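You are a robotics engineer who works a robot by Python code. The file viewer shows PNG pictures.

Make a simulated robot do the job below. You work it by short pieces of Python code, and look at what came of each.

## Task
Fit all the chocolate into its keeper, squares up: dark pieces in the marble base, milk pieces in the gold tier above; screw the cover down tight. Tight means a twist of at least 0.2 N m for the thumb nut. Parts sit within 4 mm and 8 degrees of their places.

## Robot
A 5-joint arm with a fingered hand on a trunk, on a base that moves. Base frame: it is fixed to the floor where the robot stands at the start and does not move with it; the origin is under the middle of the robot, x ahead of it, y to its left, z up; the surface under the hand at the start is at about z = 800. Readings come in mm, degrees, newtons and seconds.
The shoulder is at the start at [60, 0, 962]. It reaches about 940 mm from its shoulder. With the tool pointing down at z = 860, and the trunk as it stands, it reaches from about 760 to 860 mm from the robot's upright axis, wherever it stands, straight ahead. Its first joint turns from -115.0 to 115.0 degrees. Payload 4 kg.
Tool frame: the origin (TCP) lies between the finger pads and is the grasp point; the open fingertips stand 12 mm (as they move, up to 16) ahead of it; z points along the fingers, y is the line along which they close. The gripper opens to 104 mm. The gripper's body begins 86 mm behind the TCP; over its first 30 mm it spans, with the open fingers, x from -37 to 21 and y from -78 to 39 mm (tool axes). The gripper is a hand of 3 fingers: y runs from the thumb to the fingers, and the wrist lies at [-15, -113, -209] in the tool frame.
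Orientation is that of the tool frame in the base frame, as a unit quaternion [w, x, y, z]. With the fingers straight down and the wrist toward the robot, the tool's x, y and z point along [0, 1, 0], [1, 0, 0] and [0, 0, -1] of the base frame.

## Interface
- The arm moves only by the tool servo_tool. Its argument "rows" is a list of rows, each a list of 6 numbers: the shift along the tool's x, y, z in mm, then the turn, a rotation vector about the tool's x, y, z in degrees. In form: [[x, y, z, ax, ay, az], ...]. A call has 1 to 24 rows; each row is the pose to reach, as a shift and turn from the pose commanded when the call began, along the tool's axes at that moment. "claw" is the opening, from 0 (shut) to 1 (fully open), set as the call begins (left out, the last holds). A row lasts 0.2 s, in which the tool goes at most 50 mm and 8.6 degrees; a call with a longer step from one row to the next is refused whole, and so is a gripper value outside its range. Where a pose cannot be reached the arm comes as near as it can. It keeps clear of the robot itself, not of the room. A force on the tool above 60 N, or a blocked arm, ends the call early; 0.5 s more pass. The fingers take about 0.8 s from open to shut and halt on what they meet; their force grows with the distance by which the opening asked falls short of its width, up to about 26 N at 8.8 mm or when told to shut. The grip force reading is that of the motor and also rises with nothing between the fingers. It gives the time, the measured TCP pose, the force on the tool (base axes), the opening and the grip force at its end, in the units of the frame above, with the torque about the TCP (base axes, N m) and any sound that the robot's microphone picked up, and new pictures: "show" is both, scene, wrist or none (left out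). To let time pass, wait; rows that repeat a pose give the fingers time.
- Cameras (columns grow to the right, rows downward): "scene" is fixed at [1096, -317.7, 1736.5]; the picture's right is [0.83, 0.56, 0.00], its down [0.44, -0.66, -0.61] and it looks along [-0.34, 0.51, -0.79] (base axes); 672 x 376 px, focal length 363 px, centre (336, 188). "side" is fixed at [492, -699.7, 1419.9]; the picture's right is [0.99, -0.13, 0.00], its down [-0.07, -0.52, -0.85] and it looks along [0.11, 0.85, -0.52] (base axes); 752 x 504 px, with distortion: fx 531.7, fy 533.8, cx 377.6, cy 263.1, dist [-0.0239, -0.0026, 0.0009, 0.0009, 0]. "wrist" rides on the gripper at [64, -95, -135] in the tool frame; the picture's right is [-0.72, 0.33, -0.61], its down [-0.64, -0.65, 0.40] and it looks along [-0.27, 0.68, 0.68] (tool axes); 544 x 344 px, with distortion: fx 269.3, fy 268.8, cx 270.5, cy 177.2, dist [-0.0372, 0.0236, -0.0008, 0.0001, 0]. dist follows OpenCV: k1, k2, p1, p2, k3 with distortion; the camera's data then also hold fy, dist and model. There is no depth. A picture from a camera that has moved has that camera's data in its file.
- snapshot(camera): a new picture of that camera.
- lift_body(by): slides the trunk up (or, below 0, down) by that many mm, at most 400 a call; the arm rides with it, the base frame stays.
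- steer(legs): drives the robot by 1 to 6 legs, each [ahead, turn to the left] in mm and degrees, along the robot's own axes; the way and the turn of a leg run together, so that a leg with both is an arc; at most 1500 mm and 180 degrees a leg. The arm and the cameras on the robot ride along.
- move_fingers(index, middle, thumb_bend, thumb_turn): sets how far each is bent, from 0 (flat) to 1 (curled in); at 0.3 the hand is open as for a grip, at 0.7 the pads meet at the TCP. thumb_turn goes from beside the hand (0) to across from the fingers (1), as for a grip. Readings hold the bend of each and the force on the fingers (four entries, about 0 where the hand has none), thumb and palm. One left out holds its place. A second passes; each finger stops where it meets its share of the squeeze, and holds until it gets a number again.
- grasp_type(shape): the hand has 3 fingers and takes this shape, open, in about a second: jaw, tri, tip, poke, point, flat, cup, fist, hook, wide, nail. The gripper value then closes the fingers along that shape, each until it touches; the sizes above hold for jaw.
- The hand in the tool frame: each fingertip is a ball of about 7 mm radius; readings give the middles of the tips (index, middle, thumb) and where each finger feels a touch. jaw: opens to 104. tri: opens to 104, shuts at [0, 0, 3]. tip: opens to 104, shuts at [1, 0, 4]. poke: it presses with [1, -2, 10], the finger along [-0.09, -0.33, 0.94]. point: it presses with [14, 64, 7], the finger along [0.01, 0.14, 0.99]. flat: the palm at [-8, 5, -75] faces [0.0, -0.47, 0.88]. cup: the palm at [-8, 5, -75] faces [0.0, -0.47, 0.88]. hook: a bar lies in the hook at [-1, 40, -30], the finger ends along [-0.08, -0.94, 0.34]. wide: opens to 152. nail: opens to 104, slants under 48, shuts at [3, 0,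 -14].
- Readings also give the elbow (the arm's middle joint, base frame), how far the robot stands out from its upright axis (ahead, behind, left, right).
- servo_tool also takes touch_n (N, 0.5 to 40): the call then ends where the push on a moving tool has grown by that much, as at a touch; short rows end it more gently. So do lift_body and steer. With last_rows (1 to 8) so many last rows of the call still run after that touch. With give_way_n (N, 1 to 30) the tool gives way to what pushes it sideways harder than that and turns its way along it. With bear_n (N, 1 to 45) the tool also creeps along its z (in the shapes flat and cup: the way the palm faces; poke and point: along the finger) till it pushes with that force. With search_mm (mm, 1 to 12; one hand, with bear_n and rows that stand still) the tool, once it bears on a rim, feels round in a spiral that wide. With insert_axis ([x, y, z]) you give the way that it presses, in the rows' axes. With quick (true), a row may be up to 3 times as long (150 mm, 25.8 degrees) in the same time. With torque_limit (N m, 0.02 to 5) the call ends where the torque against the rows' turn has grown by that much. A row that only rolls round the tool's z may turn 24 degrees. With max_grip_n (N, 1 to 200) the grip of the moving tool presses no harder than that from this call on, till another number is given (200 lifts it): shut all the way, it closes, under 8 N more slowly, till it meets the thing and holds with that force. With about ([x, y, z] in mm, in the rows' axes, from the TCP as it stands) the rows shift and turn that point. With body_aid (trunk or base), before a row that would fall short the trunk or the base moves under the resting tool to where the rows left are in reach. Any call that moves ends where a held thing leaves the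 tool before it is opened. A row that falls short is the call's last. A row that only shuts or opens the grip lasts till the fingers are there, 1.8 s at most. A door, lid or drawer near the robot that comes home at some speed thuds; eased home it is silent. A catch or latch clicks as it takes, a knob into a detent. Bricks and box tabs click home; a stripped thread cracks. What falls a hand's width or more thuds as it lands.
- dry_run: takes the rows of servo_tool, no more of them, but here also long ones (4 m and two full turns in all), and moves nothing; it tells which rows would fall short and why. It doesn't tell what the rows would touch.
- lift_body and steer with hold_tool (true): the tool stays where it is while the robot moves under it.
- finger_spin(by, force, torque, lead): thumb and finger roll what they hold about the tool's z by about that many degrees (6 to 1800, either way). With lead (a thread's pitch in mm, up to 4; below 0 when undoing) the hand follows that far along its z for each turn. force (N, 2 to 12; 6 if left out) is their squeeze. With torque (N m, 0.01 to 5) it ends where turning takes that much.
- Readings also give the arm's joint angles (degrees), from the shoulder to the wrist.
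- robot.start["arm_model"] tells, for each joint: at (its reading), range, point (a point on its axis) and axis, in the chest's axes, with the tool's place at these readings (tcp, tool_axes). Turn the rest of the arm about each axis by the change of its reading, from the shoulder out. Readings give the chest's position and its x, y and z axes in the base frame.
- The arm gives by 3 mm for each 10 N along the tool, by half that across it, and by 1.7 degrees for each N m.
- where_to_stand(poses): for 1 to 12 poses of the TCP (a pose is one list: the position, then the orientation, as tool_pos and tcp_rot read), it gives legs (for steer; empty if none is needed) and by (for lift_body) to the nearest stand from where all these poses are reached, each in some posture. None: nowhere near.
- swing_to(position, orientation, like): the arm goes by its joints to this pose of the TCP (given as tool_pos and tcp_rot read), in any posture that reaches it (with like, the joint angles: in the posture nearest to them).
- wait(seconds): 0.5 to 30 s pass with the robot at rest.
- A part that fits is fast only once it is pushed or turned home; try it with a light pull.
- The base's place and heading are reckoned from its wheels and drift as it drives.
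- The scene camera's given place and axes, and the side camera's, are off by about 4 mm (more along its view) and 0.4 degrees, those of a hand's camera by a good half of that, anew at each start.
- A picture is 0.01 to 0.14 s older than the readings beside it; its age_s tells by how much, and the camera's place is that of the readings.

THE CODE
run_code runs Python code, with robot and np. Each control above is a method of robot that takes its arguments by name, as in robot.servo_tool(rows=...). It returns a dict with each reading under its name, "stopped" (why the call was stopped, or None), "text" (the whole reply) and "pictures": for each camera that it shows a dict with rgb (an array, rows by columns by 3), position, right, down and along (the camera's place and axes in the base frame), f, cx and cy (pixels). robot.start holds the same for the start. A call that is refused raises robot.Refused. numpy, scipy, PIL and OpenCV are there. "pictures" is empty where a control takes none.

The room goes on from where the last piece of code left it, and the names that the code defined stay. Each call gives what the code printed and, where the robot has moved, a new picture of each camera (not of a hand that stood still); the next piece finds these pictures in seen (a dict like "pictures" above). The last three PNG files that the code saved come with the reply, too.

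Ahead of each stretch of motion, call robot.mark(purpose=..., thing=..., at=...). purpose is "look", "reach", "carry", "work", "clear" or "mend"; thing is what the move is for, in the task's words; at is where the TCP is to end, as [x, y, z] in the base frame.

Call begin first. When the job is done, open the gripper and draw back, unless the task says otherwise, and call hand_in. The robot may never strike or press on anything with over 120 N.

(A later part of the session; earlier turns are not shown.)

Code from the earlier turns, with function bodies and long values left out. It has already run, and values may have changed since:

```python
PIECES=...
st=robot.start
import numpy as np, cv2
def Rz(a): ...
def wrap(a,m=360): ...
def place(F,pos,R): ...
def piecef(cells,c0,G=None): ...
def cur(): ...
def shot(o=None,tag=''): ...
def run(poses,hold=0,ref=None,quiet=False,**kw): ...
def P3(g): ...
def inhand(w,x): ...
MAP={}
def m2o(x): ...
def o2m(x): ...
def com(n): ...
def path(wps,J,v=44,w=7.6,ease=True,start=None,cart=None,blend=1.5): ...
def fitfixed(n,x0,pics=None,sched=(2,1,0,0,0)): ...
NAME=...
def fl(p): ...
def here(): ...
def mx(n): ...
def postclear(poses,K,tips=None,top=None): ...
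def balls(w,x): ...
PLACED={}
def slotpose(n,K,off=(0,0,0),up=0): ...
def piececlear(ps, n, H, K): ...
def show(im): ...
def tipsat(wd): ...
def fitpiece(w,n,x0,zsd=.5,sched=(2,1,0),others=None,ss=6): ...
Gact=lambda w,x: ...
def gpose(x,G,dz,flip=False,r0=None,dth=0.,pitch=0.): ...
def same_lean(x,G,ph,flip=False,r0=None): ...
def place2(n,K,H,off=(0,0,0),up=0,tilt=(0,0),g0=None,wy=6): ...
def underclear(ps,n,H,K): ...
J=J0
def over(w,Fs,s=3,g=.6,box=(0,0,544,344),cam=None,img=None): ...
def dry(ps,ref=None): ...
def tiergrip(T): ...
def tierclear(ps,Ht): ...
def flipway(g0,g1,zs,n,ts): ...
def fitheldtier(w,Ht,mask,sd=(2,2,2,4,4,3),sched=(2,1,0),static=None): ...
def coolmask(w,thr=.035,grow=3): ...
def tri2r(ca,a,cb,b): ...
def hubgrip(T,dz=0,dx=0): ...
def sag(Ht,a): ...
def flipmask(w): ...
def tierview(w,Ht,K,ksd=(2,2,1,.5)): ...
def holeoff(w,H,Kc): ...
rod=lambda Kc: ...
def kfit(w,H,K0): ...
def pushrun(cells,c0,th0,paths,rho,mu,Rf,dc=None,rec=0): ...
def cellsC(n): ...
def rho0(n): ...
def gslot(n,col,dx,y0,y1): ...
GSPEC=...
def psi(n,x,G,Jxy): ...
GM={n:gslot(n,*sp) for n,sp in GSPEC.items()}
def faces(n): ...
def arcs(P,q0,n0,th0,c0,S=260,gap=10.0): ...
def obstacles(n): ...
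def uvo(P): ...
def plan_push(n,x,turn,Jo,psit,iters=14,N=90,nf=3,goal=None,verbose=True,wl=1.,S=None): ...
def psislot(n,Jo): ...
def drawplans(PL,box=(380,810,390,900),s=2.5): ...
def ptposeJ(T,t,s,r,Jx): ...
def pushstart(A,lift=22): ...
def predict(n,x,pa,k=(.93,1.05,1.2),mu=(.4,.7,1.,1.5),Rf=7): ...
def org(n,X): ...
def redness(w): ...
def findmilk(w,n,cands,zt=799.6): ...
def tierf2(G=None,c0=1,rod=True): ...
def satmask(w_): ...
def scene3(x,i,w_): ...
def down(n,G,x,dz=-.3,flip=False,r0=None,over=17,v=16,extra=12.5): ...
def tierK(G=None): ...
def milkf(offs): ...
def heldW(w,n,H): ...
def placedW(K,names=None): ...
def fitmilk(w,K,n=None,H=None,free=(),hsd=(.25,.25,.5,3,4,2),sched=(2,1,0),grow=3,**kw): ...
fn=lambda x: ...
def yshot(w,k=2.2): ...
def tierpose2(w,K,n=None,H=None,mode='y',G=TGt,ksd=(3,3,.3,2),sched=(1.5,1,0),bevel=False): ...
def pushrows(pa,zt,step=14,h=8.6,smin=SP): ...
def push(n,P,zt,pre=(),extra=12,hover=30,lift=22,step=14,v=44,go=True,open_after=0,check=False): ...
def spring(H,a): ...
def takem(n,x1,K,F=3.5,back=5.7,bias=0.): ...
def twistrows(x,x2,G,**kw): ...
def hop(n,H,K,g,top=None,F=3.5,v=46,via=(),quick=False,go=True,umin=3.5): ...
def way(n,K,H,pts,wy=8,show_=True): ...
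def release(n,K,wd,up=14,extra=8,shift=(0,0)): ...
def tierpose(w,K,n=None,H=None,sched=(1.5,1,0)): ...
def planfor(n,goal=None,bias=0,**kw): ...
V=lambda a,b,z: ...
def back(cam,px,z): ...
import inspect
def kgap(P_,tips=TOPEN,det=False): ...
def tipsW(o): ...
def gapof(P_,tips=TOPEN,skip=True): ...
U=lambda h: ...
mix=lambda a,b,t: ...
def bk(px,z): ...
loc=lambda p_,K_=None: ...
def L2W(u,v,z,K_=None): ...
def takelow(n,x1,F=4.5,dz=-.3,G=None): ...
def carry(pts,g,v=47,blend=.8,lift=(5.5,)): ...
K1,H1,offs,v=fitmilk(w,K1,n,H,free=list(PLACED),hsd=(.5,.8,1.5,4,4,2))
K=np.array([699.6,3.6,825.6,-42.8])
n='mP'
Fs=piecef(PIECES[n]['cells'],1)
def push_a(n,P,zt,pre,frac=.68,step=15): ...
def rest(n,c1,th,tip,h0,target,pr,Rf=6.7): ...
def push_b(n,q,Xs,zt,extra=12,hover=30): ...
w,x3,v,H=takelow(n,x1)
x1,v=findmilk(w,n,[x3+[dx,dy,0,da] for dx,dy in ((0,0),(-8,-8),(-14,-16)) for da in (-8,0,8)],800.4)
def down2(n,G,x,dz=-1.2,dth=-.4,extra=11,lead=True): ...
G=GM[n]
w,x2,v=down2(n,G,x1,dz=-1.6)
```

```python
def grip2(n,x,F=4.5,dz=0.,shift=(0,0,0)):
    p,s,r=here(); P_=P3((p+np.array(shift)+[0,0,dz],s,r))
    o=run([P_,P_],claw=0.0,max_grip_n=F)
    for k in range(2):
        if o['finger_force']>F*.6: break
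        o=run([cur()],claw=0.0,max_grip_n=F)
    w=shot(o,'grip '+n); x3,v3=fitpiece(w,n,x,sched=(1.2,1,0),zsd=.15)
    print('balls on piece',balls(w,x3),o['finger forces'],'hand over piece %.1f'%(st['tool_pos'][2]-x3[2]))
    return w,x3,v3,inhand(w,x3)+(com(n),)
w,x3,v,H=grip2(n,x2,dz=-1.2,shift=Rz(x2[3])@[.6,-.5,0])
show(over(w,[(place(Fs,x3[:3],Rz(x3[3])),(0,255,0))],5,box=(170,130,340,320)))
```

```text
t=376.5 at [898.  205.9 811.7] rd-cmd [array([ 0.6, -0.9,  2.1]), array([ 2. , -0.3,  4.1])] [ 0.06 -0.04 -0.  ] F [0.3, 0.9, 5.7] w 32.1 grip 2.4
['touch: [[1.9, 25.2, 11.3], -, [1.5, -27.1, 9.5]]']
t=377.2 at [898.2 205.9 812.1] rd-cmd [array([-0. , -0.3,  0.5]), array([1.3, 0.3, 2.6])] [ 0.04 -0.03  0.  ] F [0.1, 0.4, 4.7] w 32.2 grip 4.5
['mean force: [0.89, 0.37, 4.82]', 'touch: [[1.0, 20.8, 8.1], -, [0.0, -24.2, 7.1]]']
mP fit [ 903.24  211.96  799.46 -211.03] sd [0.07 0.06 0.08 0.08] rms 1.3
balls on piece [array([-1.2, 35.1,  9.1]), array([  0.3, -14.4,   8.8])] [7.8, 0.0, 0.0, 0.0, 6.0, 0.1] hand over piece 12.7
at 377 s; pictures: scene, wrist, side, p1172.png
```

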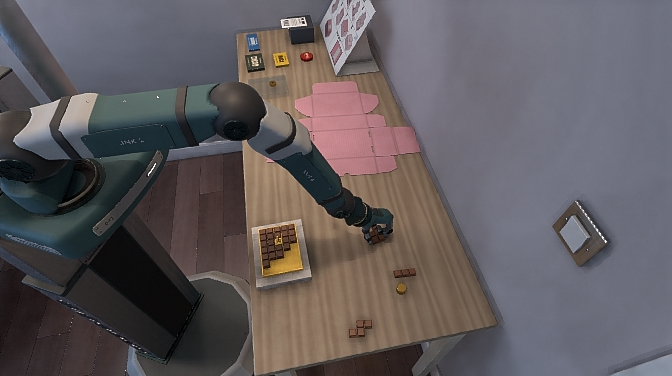

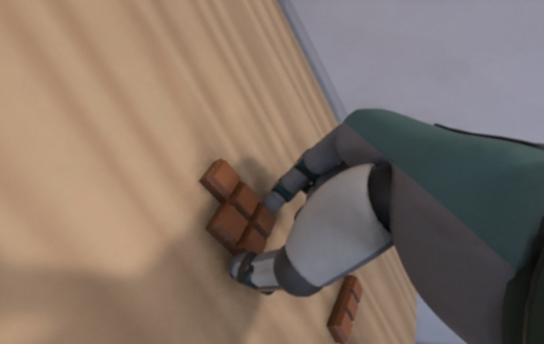

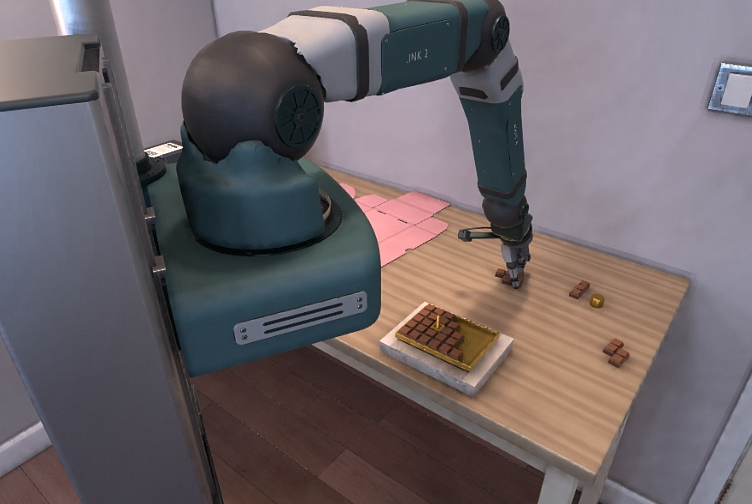

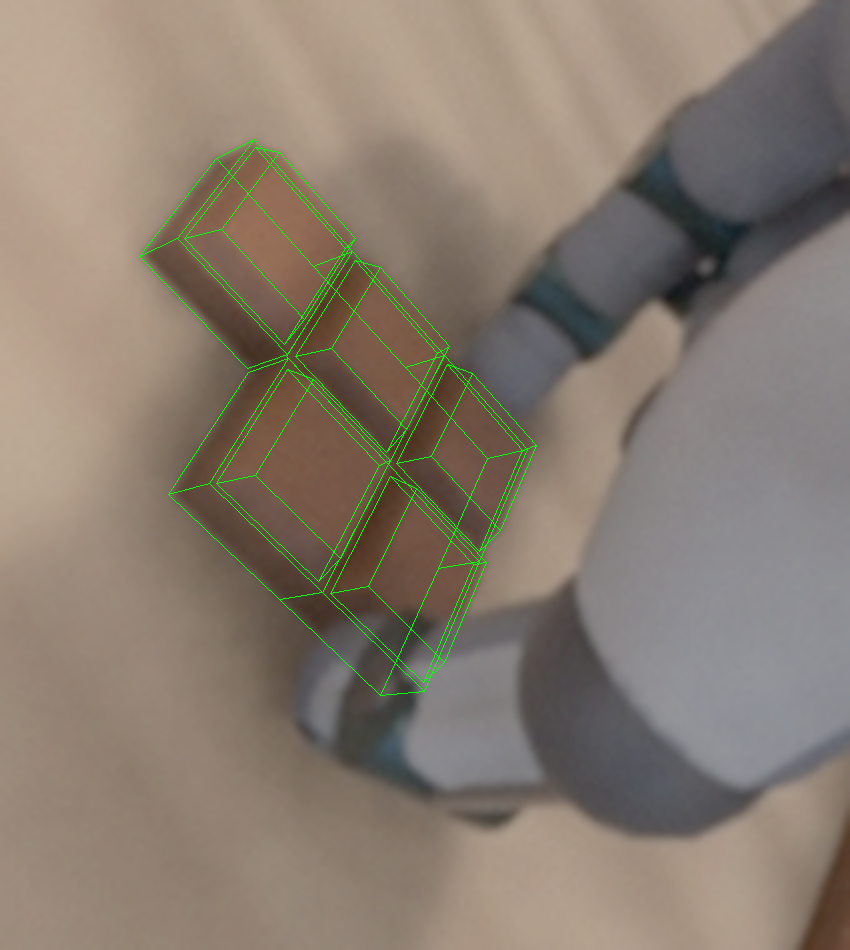

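```python
Ga=Gact(w,x3); print(Ga)
gm=np.mean(G,0); xt=same_lean(x3,G,-1.,False,None); print(xt,x3,gpose(xt,G,0)[2])
def about(x,da):
    m=x[:2]+(Rz(x[3])@np.r_[gm,0])[:2]; return np.r_[m-(Rz(x[3]+da)@np.r_[gm,0])[:2],799.4,x[3]+da]
da=xt[3]-x3[3]; p,s,r=here(); g0=gpose(about(x3,0),G,-1.9,dth=-.4)[0]; off=p-g0[0]; print('offset to commanded',off.round(2),s-g0[1],r-g0[2])
off[2]=0
gs=[gpose(about(x3,da*t),G,dz,dth=-.3)[0] for t,dz in ((.33,-2.3),(.68,-2.4),(1,-2.4),(1,-2.4))]
ps=[P3((q[0]+off,q[1],q[2])) for q in gs]; print([fl(q[0]) for q in gs],[round(q[2],1) for q in gs],r)
robot.mark(purpose='mend',thing=NAME[n],at=fl(ps[-1][0]))
o=run(ps,claw=0,max_grip_n=4.5); w=shot(o,'twisted mP')
x4,v=fitpiece(w,n,about(x3,da),sched=(2,1,0),zsd=.3); print(balls(w,x4),o['finger forces'],'hand over piece %.1f'%(st['tool_pos'][2]-x4[2])); H=inhand(w,x4)+(com(n),)
show(over(w,[(place(Fs,x4[:3],Rz(x4[3])),(0,255,0))],5,box=(170,130,340,320)))
```

```text
((np.float64(-1.2), np.float64(35.1)), (np.float64(0.3), np.float64(-14.4)))
[ 904.99990898  210.31444104  799.45665491 -224.28303337] [ 903.24060463  211.96357418  799.45665491 -211.02965415] -0.9999999999987006
offset to commanded [1.52 1.74 2.47] -0.3917470259699485 -0.9288706396242645
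[[896.9, 204.1, 809.1], [897.1, 203.9, 808.8], [897.3, 203.8, 808.5], [897.3, 203.8, 808.5]] [np.float64(-12.0), np.float64(-6.6), np.float64(-1.7), np.float64(-1.7)] -18.12142005788201
t=378.1 at [898.6 205.8 809.5] rd-cmd [array([-1. ,  0.7,  3.5]), array([-0.3,  1.6,  4.3])] [ 0.03 -0.14  0.18] F [0.6, -0.1, 13.2] w 32.2 grip 4.2
['touch: [[0.4, 20.1, 8.3], -, [-0.2, -27.0, 7.4]]']
mP fit [ 903.7   210.58  797.94 -222.39] sd [0.08 0.05 0.11 0.06] rms 1.5
[array([-1. , 35.1,  8.5]), array([ -0.6, -15.2,   7.7])] [9.7, 0.0, 0.1, 0.0, 13.5, 0.0] hand over piece 14.1
at 378 s; pictures: scene, wrist, side, p1173.png
```

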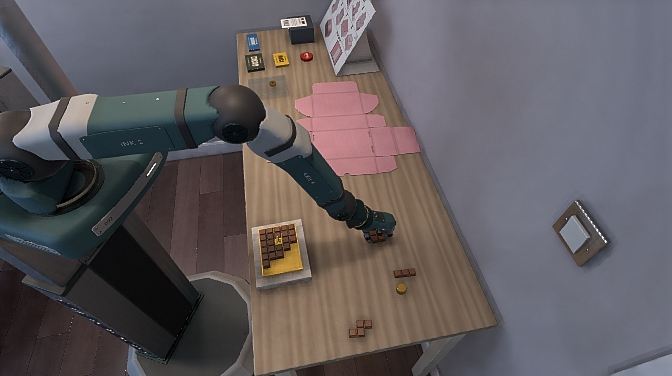

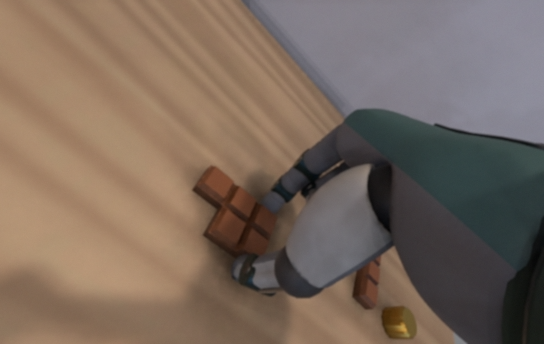

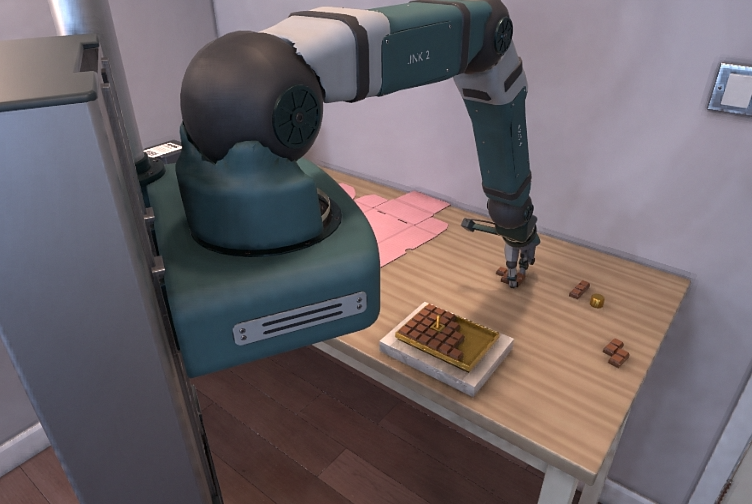

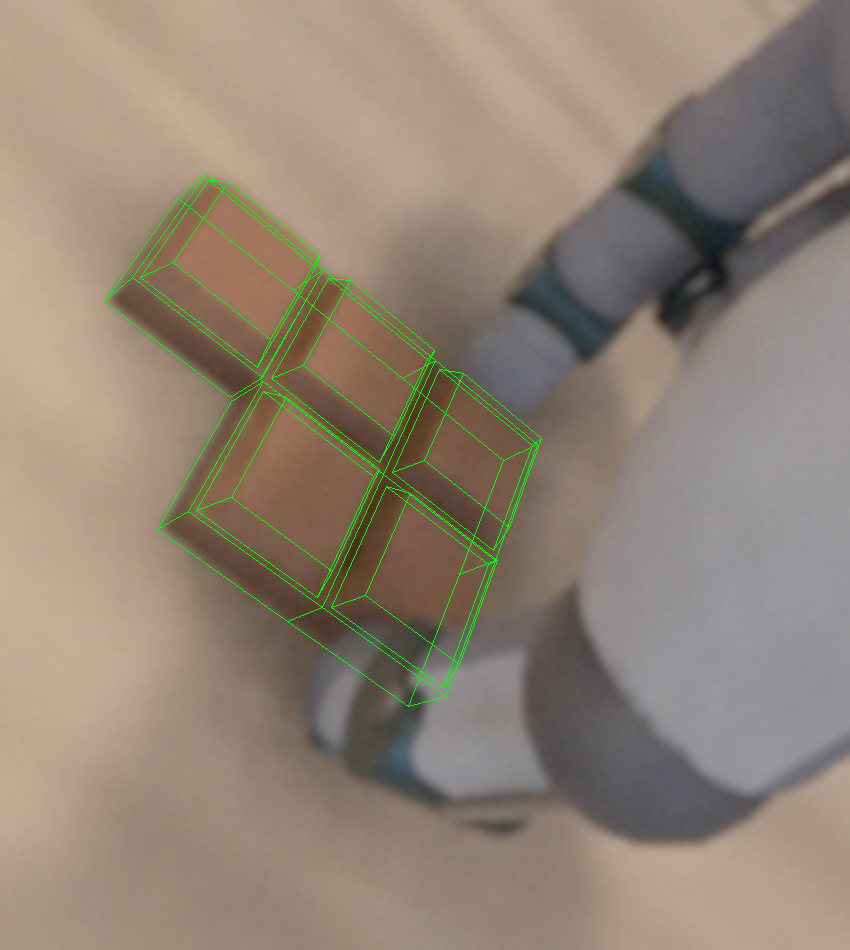

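```python
H0=H; H=spring(H0,3.)
g,e=place2(n,K,H,off=(4,0,0),up=19); p,s,r=here(); a=loc(p); b=loc(g[0]); print(a,b,e,cur()[0])
ps=carry([(a[0]+2,a[1]-15,832),(b[0],160,858),(b[0],b[1]+40,867)],g,lift=(3.2,9.5),v=48)
uc=underclear(ps[2:],n,H,K); pc=piececlear(ps,n,H,K); hc=postclear(ps,K,top=20); print(len(ps),uc,pc,hc); assert uc[0]>4 and pc[0]>4 and hc[0]>4
robot.mark(purpose='carry',thing=NAME[n],at=fl(g[0]-[0,0,16]))
o=run(ps,claw=0,max_grip_n=4.5); w=shot(o,'over slot mP')
if not o['stopped']: MAP.pop(n,None)
```

```text
[  8.64114282 283.57536737 809.54247241] [ 42.93117058  33.08864816 864.17601191] [-0.25 -1.46 -0.03] [898.61308202 205.79656653 809.54247241]
9 (6.1, 6.0) (22.2, 8.0) (44.4, 'pose', 8, 'part', 1)
t=380.4 at [752.2  -1.5 862.9] rd-cmd [array([-2.6, -0.1, -2.1]), array([-1.2, -0.4, -1.4])] [-0.15  0.24 -0.13] F [-1.7, -0.4, 0.1] w 33.1 grip 3.0
['touch: [[0.2, 17.6, 5.0], -, [-0.1, -21.9, 5.3]]']
at 380 s; pictures: scene, wrist, side
```

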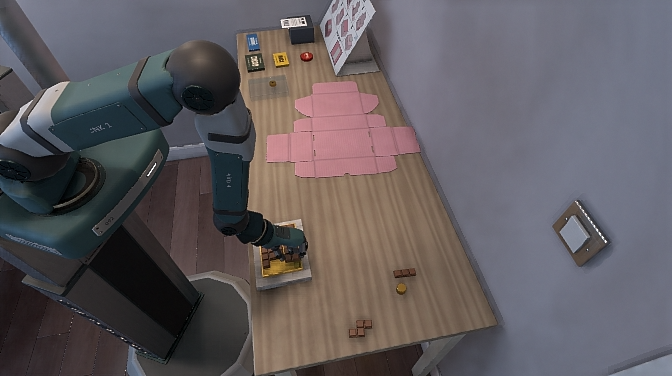

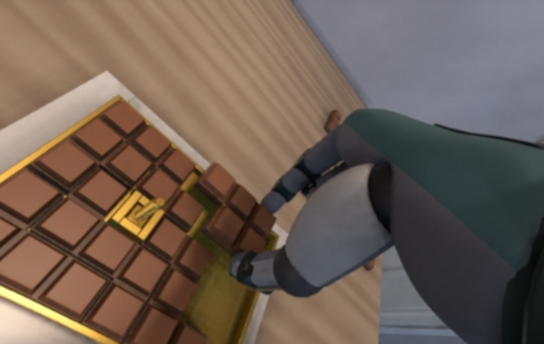

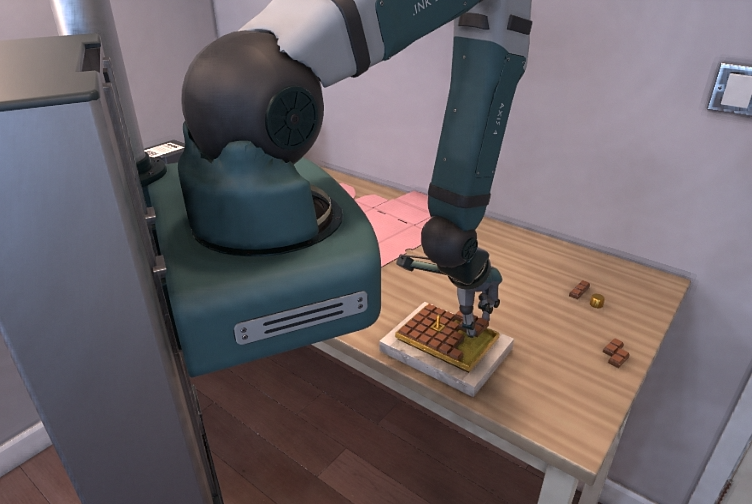

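```python
K1,vt=tierpose(w,K,n,H); K1,H1,offs,v=fitmilk(w,K1,n,H,free=list(PLACED),hsd=(.6,.6,1.5,4,5,2.5)); print(st['finger forces'],cur()[0],here()[0])
show(over(w,[(heldW(w,n,H1),(0,255,0)),(placedW(K1),(0,200,255))],6,box=(100,120,310,320)))
```

```text
tier [699.16   3.27 825.94 -42.85] moved (u,v,z) [-0.1  -0.55  0.64] spread [ 0.14  0.38 -0.82  0.2 ]
pocket [699.15   3.26 825.94 -42.85] lean [-0.   -0.01] rms 2.3
 held moved [ 0.57 -1.63 -2.15 -2.86  0.3  -2.65] sd [0.06 0.11 0.13 0.19 0.15 0.1 ]
 off slot (du,dv,dyaw,up,tilt u,v) [ 2.65  1.07 -2.72 15.23  2.37 -1.72] balls [[0.4, 34.6, 11.3], [-0.2, -14.8, 8.6]]
  mT [-0.56  0.58 -0.66] sd [0.01 0.01 0.03]
  mJ [-0.64 -0.8  -0.02] sd [0.   0.01 0.02]
  mM [-0.68 -0.76  0.05] sd [0.01 0.01 0.02]
  mZ [-0.55  0.35 -0.59] sd [0.02 0.02 0.05]
  mN [-0.39 -0.63  0.41] sd [0.01 0.02 0.04]
[3.7, 0.1, 0.1, 0.0, 3.4, 0.1] [752.18673144  -1.48859039 862.90255265] [752.18673144  -1.48859039 862.90255265]
at 380 s; pictures: p1174.png
```

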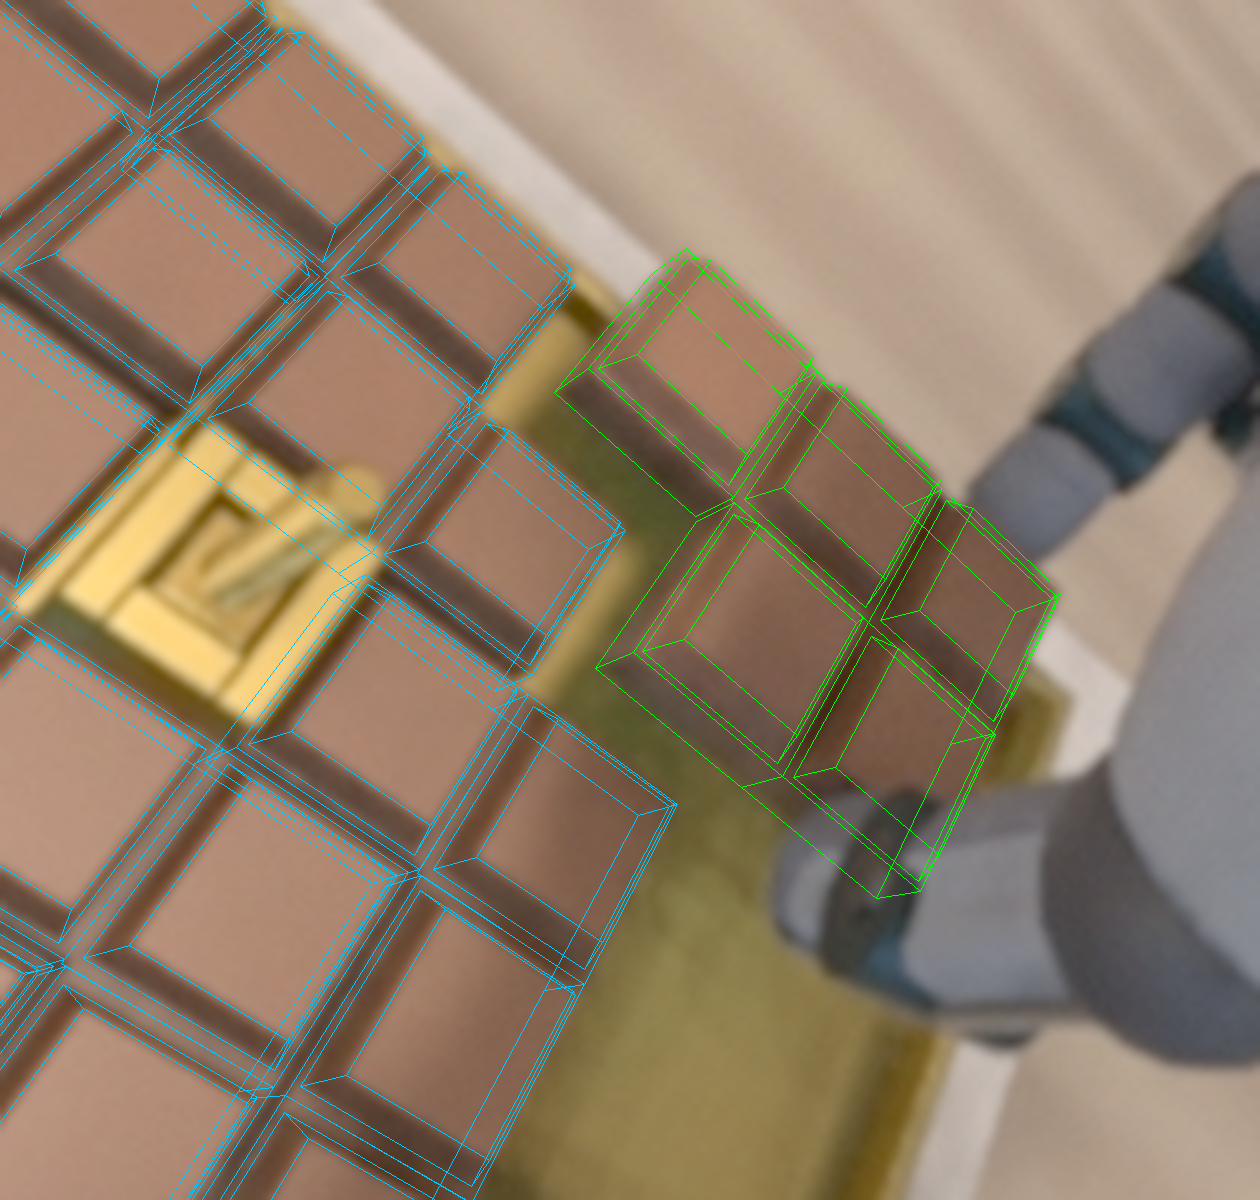

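```python
PLACED.update(offs)
ps=way(n,K1,H1,[(2.6,.1,11.,2),(2.2,.1,5.8,2),(.8,.25,3.4,2),(-.9,.55,3.1,2)])
robot.mark(purpose='carry',thing=NAME[n],at=fl(ps[-1][0]))
o=run(ps,claw=0,max_grip_n=4.5); w=shot(o,'in slot mP')
```

```text
turn error [-0.46 -2.86 -0.03]
t=381.5 at [749.9   1.2 851.2] rd-cmd [array([-0.1, -0.1, -0.4]), array([ 1.2, -1.1,  0.7])] [-0.06 -0.08  0.04] F [0.7, -0.8, 0.0] w 33.2 grip 3.3
['touch: [[-0.3, 17.7, 6.0], -, [-0.1, -21.8, 5.5]]']
at 382 s; pictures: scene, wrist, side
```

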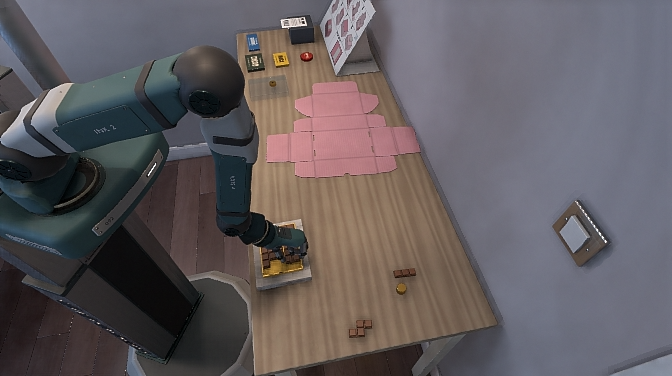

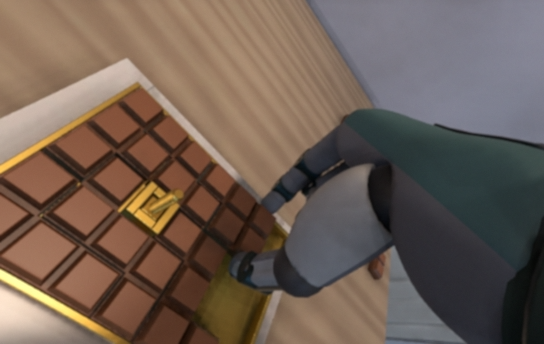

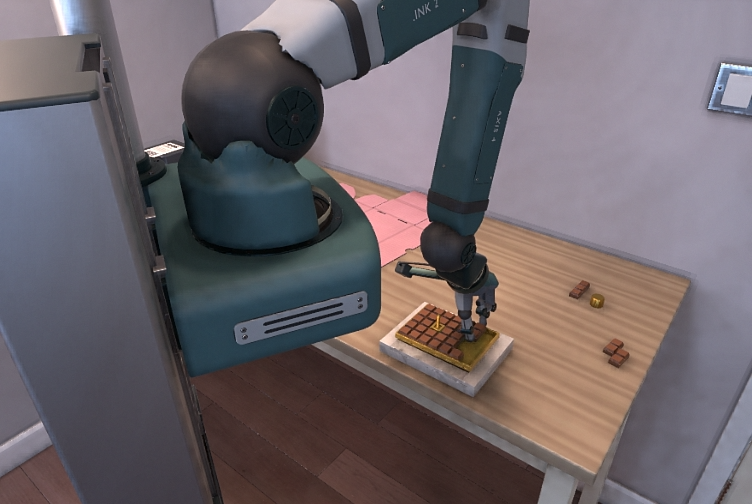

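```python
K2,vt=tierpose(w,K1,n,H1); K2,H2,offs,v=fitmilk(w,K2,n,H1,free=list(PLACED),hsd=(.4,.4,1.2,4,4,2)); print(st['force'],st['finger forces'])
show(over(w,[(heldW(w,n,H2),(0,255,0))],6,box=(100,120,310,320)))
```

```text
tier [698.97   3.24 826.3  -42.48] moved (u,v,z) [-0.12 -0.14  1.  ] spread [ 0.16  0.43 -0.87  0.25]
pocket [698.97   3.24 826.31 -42.47] lean [-0.   -0.01] rms 2.4
 held moved [ 0.28  0.41  0.3  -0.69 -1.03  0.88] sd [0.07 0.13 0.15 0.22 0.19 0.14]
 off slot (du,dv,dyaw,up,tilt u,v) [-0.46  0.09  0.6   3.06  2.22 -1.95] balls [[-0.6, 33.9, 11.7], [-0.6, -15.0, 8.3]]
  mT [-0.57  0.53 -0.7 ] sd [0.01 0.01 0.03]
  mJ [-0.58 -0.88  0.01] sd [0.01 0.01 0.02]
  mM [-0.63 -0.84  0.09] sd [0.01 0.01 0.02]
  mZ [-0.54  0.33 -0.6 ] sd [0.02 0.02 0.05]
  mN [-0.27 -0.63  0.45] sd [0.02 0.02 0.05]
[0.7, -0.8, 0.0] [3.9, 0.0, 0.0, 0.1, 3.7, 0.0]
at 382 s; pictures: p1175.png
```

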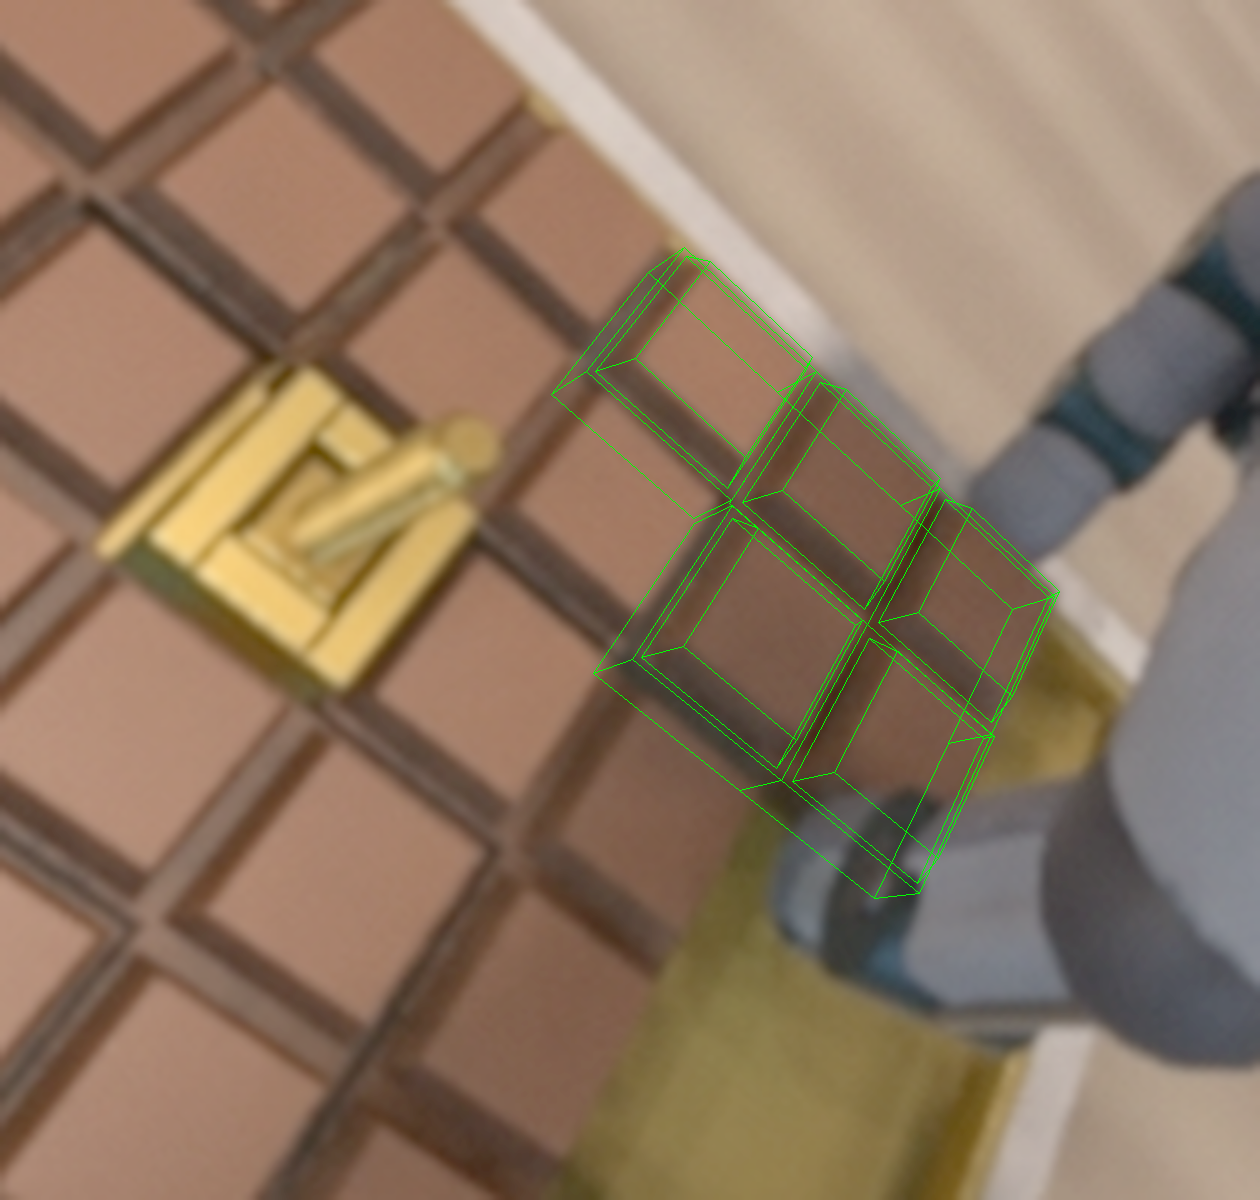

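```python
ps=way(n,K2,H2,[(-1.3,.9,2.7,2.2,.1)])
o=run(ps,claw=0,max_grip_n=4.5)
w,K3,v=release(n,K2,39.2,up=19,extra=7,shift=(3,0)); print(PLACED)
show(over(w,[(placedW(K3),(0,200,255))],5,box=(50,70,320,340)))
```

```text
turn error [-0.24 -1.48 -0.02]
t=382.0 at [749.8   2.1 850.3] rd-cmd [array([-1. , -1.3, -1.4]), array([ 0.4,  0.5, -0.9])] [ 0.08 -0.15 -0.05] F [0.5, -0.9, 0.8] w 33.4 grip 2.9
['touch: [[0.4, 17.9, 6.3], -, [-1.3, -21.9, 4.8]]']
t=383.2 at [752.1   0.4 869.4] rd-cmd [array([-0.8,  1.4,  0.3]), array([1.4, 1.1, 0.3])] [-0.08  0.04 -0.03] F [-0.8, -0.6, 0.6] w 44.5 grip 0.1
tier [699.23   3.18 826.18 -42.1 ] moved (u,v,z) [0.23 0.13 0.88] spread [ 0.12  0.24 -0.75  0.24]
pocket [699.23   3.18 826.19 -42.1 ] lean [-0. -0.] rms 2.1
  mT [-0.49  0.57 -0.49] sd [0.01 0.01 0.03]
  mJ [-0.63 -0.82 -0.02] sd [0.   0.01 0.02]
  mM [-0.71 -0.8   0.03] sd [0.01 0.01 0.01]
  mZ [-0.51  0.38 -0.62] sd [0.01 0.02 0.05]
  mN [-0.45 -0.67  0.34] sd [0.01 0.02 0.04]
  mP [-0.91  0.72  0.03] sd [0.03 0.03 0.09]
{'mT': array([-0.4897892 ,  0.56535421, -0.48834779]), 'mJ': array([-0.63220785, -0.81909457, -0.02351221]), 'mM': array([-0.70554822, -0.7999186 ,  0.03024102]), 'mZ': array([-0.50849653,  0.37590723, -0.62082423]), 'mN': array([-0.45413019, -0.67407846,  0.33587664]), 'mP': array([-0.91093399,  0.71913225,  0.03259378])}
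at 383 s; pictures: scene, wrist, side, p1176.png
```

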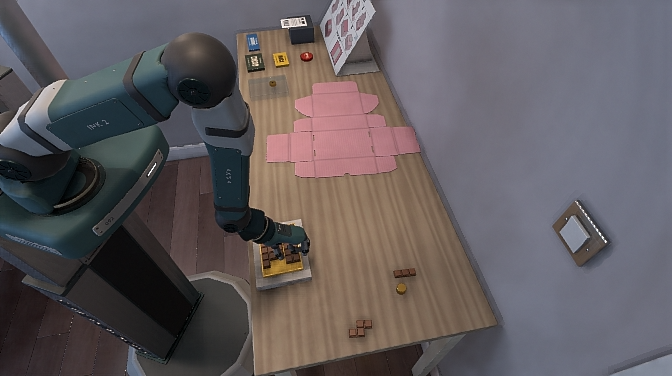

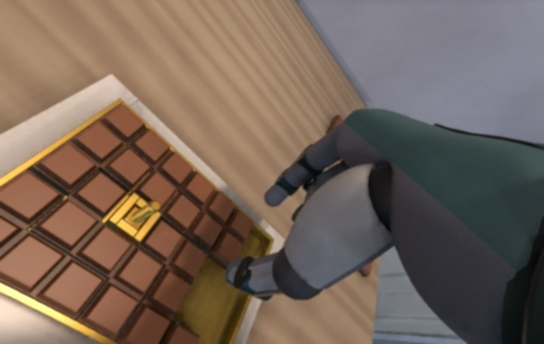

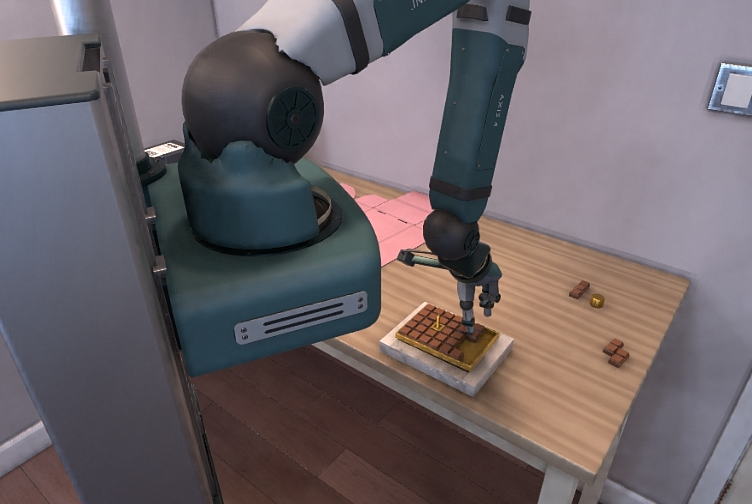

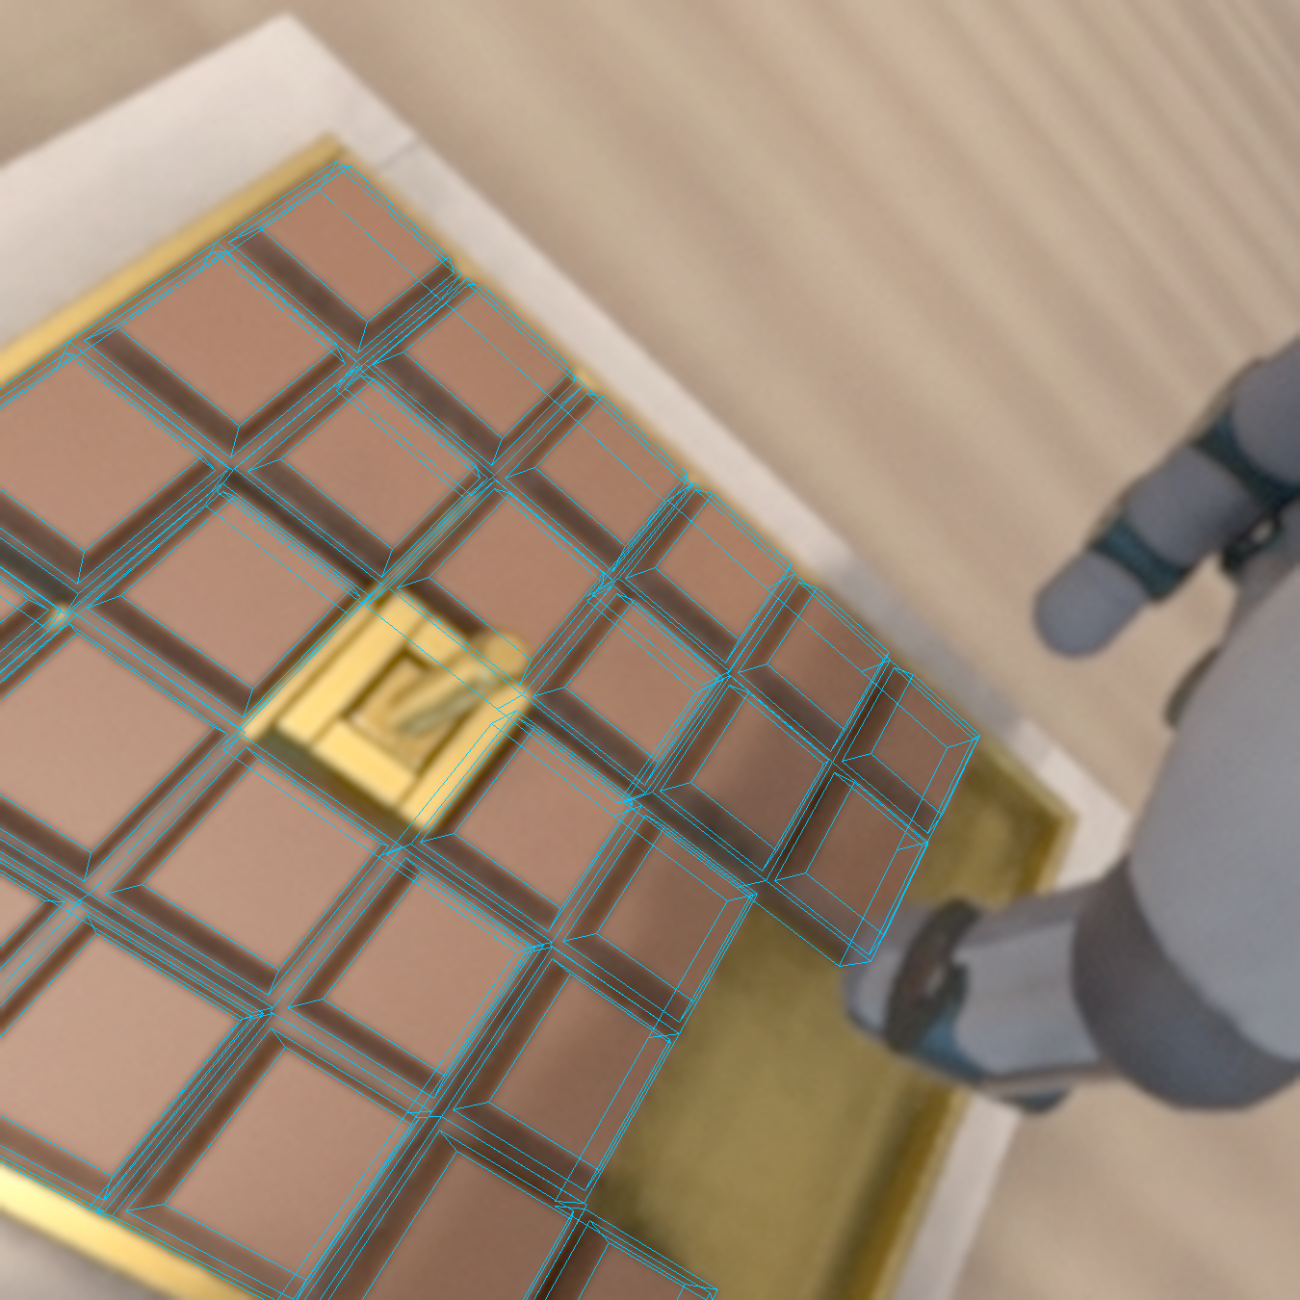

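```python
K=np.array([699.4,3.3,825.9,-42.2]); n='mS'; GSPEC[n]=(6,-1,0,1); GM[n]=gslot(n,*GSPEC[n]); G=GM[n]; Fs=piecef(PIECES[n]['cells'],1)
MAP[n]=np.mean(fitfixed(n,MAP[n]),0); xm=m2o(MAP[n]); x0=np.r_[xm[:2],799.8,xm[2]]
g,wd,ph=gpose(x0,G,30); print(G,com(n),'lean',ph,'slot',gpose(slotpose(n,K),G,0)[2])
p,s,r=here(); ps=path([(p+(g[0]-p)*[.15,.15,0]+[0,0,3],s,r),g],J,v=42,blend=.5); print(len(ps),[int(gapof(q,tipsat(wd+11))) for q in ps],dry(ps)[:22])
robot.mark(purpose='reach',thing=NAME[n],at=fl(g[0]-[0,0,30]))
o=run(ps,claw=(wd+11)/104); w=shot(o,'over mS'); x1,v=findmilk(w,n,[x0],799.8)
show(over(w,[(place(Fs,x1[:3],Rz(x1[3])),(0,255,0))],2))
```

```text
mS scene [984.4 -69.9  36.1] 5.5
mS side [983.3 -70.5  35.7] 4.9
((-16.4, 1.0), (35.6, 1.0)) [20. 10.  0.] lean -13.184426486626496 slot -10.082042053035847
8 [15, 17, 36, 48, 42, 37, 33, 31] every row is in reach

t=385.1 at [992.  -49.8 841.7] rd-cmd [array([ 1.8,  0.4, -1.6]), array([1.3, 1.1, 0.1])] [ 0.11 -0.01 -0.25] F [-0.7, 0.7, 0.7] w 48.1 grip 0.1
silhouette 0.68 [984.2 -58.3 799.8  36. ]
mS fit [983.77 -59.41 799.96  37.15] sd [0.16 0.03 0.18 0.09] rms 1.4
at 385 s; pictures: scene, wrist, side, p1177.png
```

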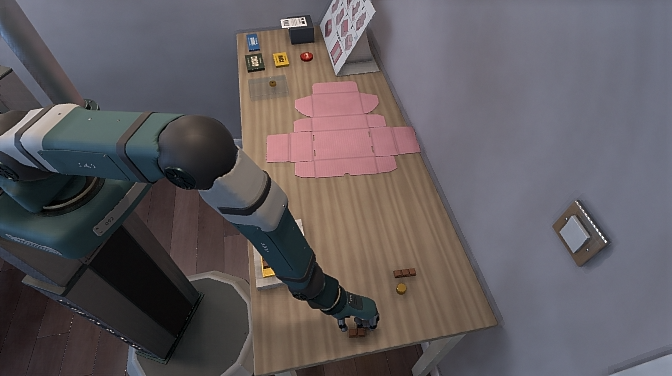

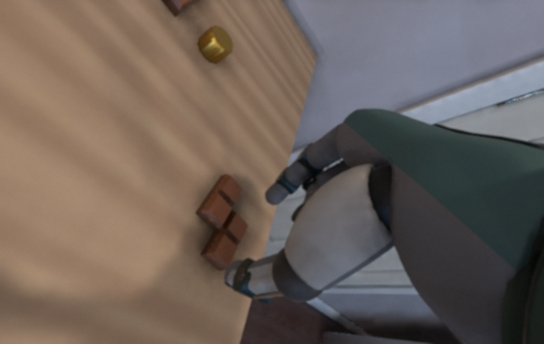

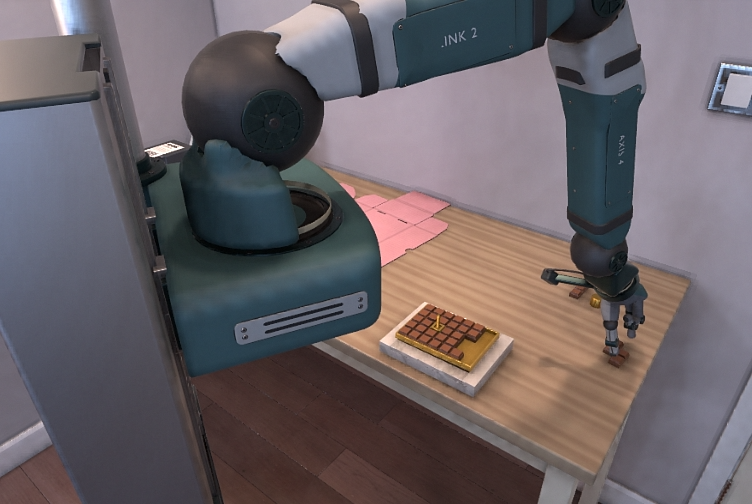

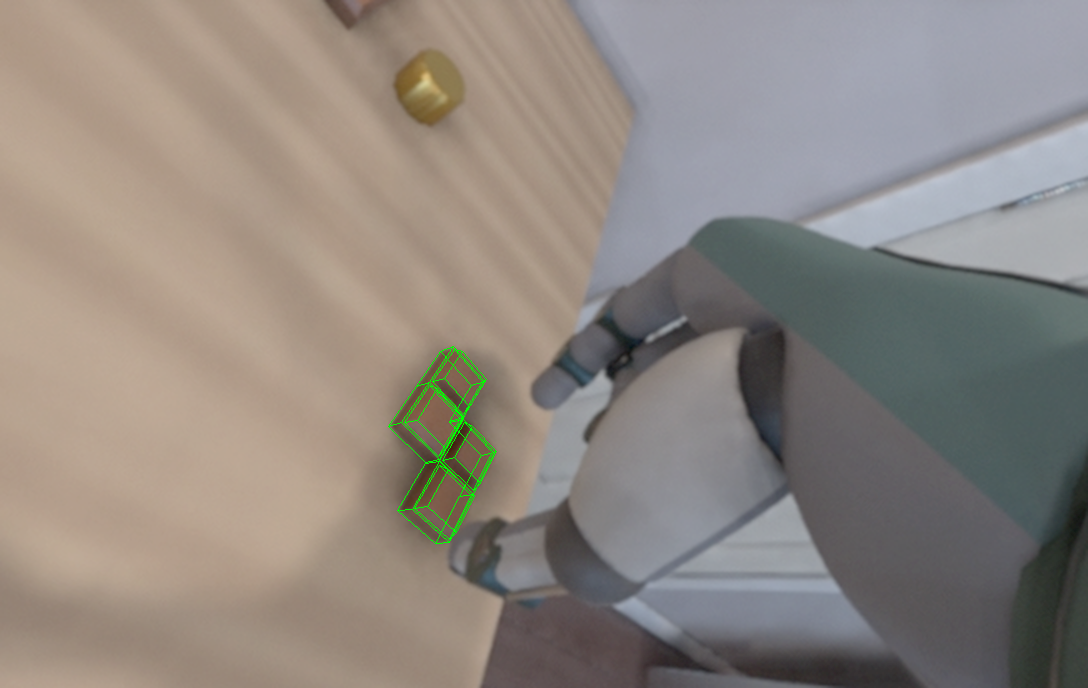

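```python
x1[2]=799.8
w,x2,v=down2(n,G,x1,dz=-1.4)
b=balls(w,x2); d=np.r_[np.mean(G,0)-(b[0][:2]+b[1][:2])/2,0]; print('shift',d.round(1)); assert abs(d).max()<3
fz=max(st['force'][2],0); dz=-np.clip((5-fz)*.3,0,1.5); print('dz',dz)
w,x3,v,H=grip2(n,x2,dz=dz,shift=Rz(x2[3])@(d*.6))
show(over(w,[(place(Fs,x3[:3],Rz(x3[3])),(0,255,0))],5,box=(170,130,340,320)))
```

```text
t=386.2 at [990.7 -52.5 811.8] rd-cmd [array([ 0.3, -1.7,  1.4]), array([-0.1, -0.5,  3.4])] [-0.15 -0.07  0.23] F [0.6, -0.3, 3.8] w 47.5 grip 0.0
['touch: [[1.9, 34.0, 11.8], -, [2.7, -37.5, 11.6]]']
mS fit [983.94 -59.65 799.83  36.75] sd [0.19 0.03 0.15 0.1 ] rms 1.2
tilt -13.3 balls on piece [array([-23.1,   0.5,   9.2]), array([41.3,  1.6,  8.3])] want ((-16.4, 1.0), (35.6, 1.0)) hand over piece 12.3 [3.8, 0.0, 0.0, 0.0, 0.4, 0.0] [0.6, -0.3, 3.8]
shift [ 0.5 -0.1  0. ]
dz -0.36000000000000004
t=387.1 at [990.8 -52.3 812. ] rd-cmd [array([-0.4,  1.2,  1.5]), array([-0.5, -0.4,  1.5])] [-0.03 -0.08  0.06] F [1.6, 0.5, 6.5] w 32.2 grip 2.4
['touch: [[1.5, 27.4, 11.8], -, [1.2, -23.1, 7.9]]']
t=387.8 at [990.7 -52.2 812.2] rd-cmd [array([-0.4,  1.1,  0.8]), array([-0.6, -0.6,  0.6])] [-0.03  0.    0.03] F [0.9, 1.2, 5.1] w 32.4 grip 4.3
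['mean force: [1.31, 1.5, 5.72]', 'touch: [[1.2, 23.1, 8.4], -, [0.3, -22.5, 6.7]]']
mS fit [983.28 -59.93 799.96  37.17] sd [0.15 0.04 0.11 0.11] rms 1.2
balls on piece [array([-15.1,   0.7,   9.6]), array([35.8, -0.1,  9. ])] [8.0, 0.0, 0.0, 0.0, 6.2, 0.0] hand over piece 12.8
at 388 s; pictures: scene, wrist, side, p1178.png
```

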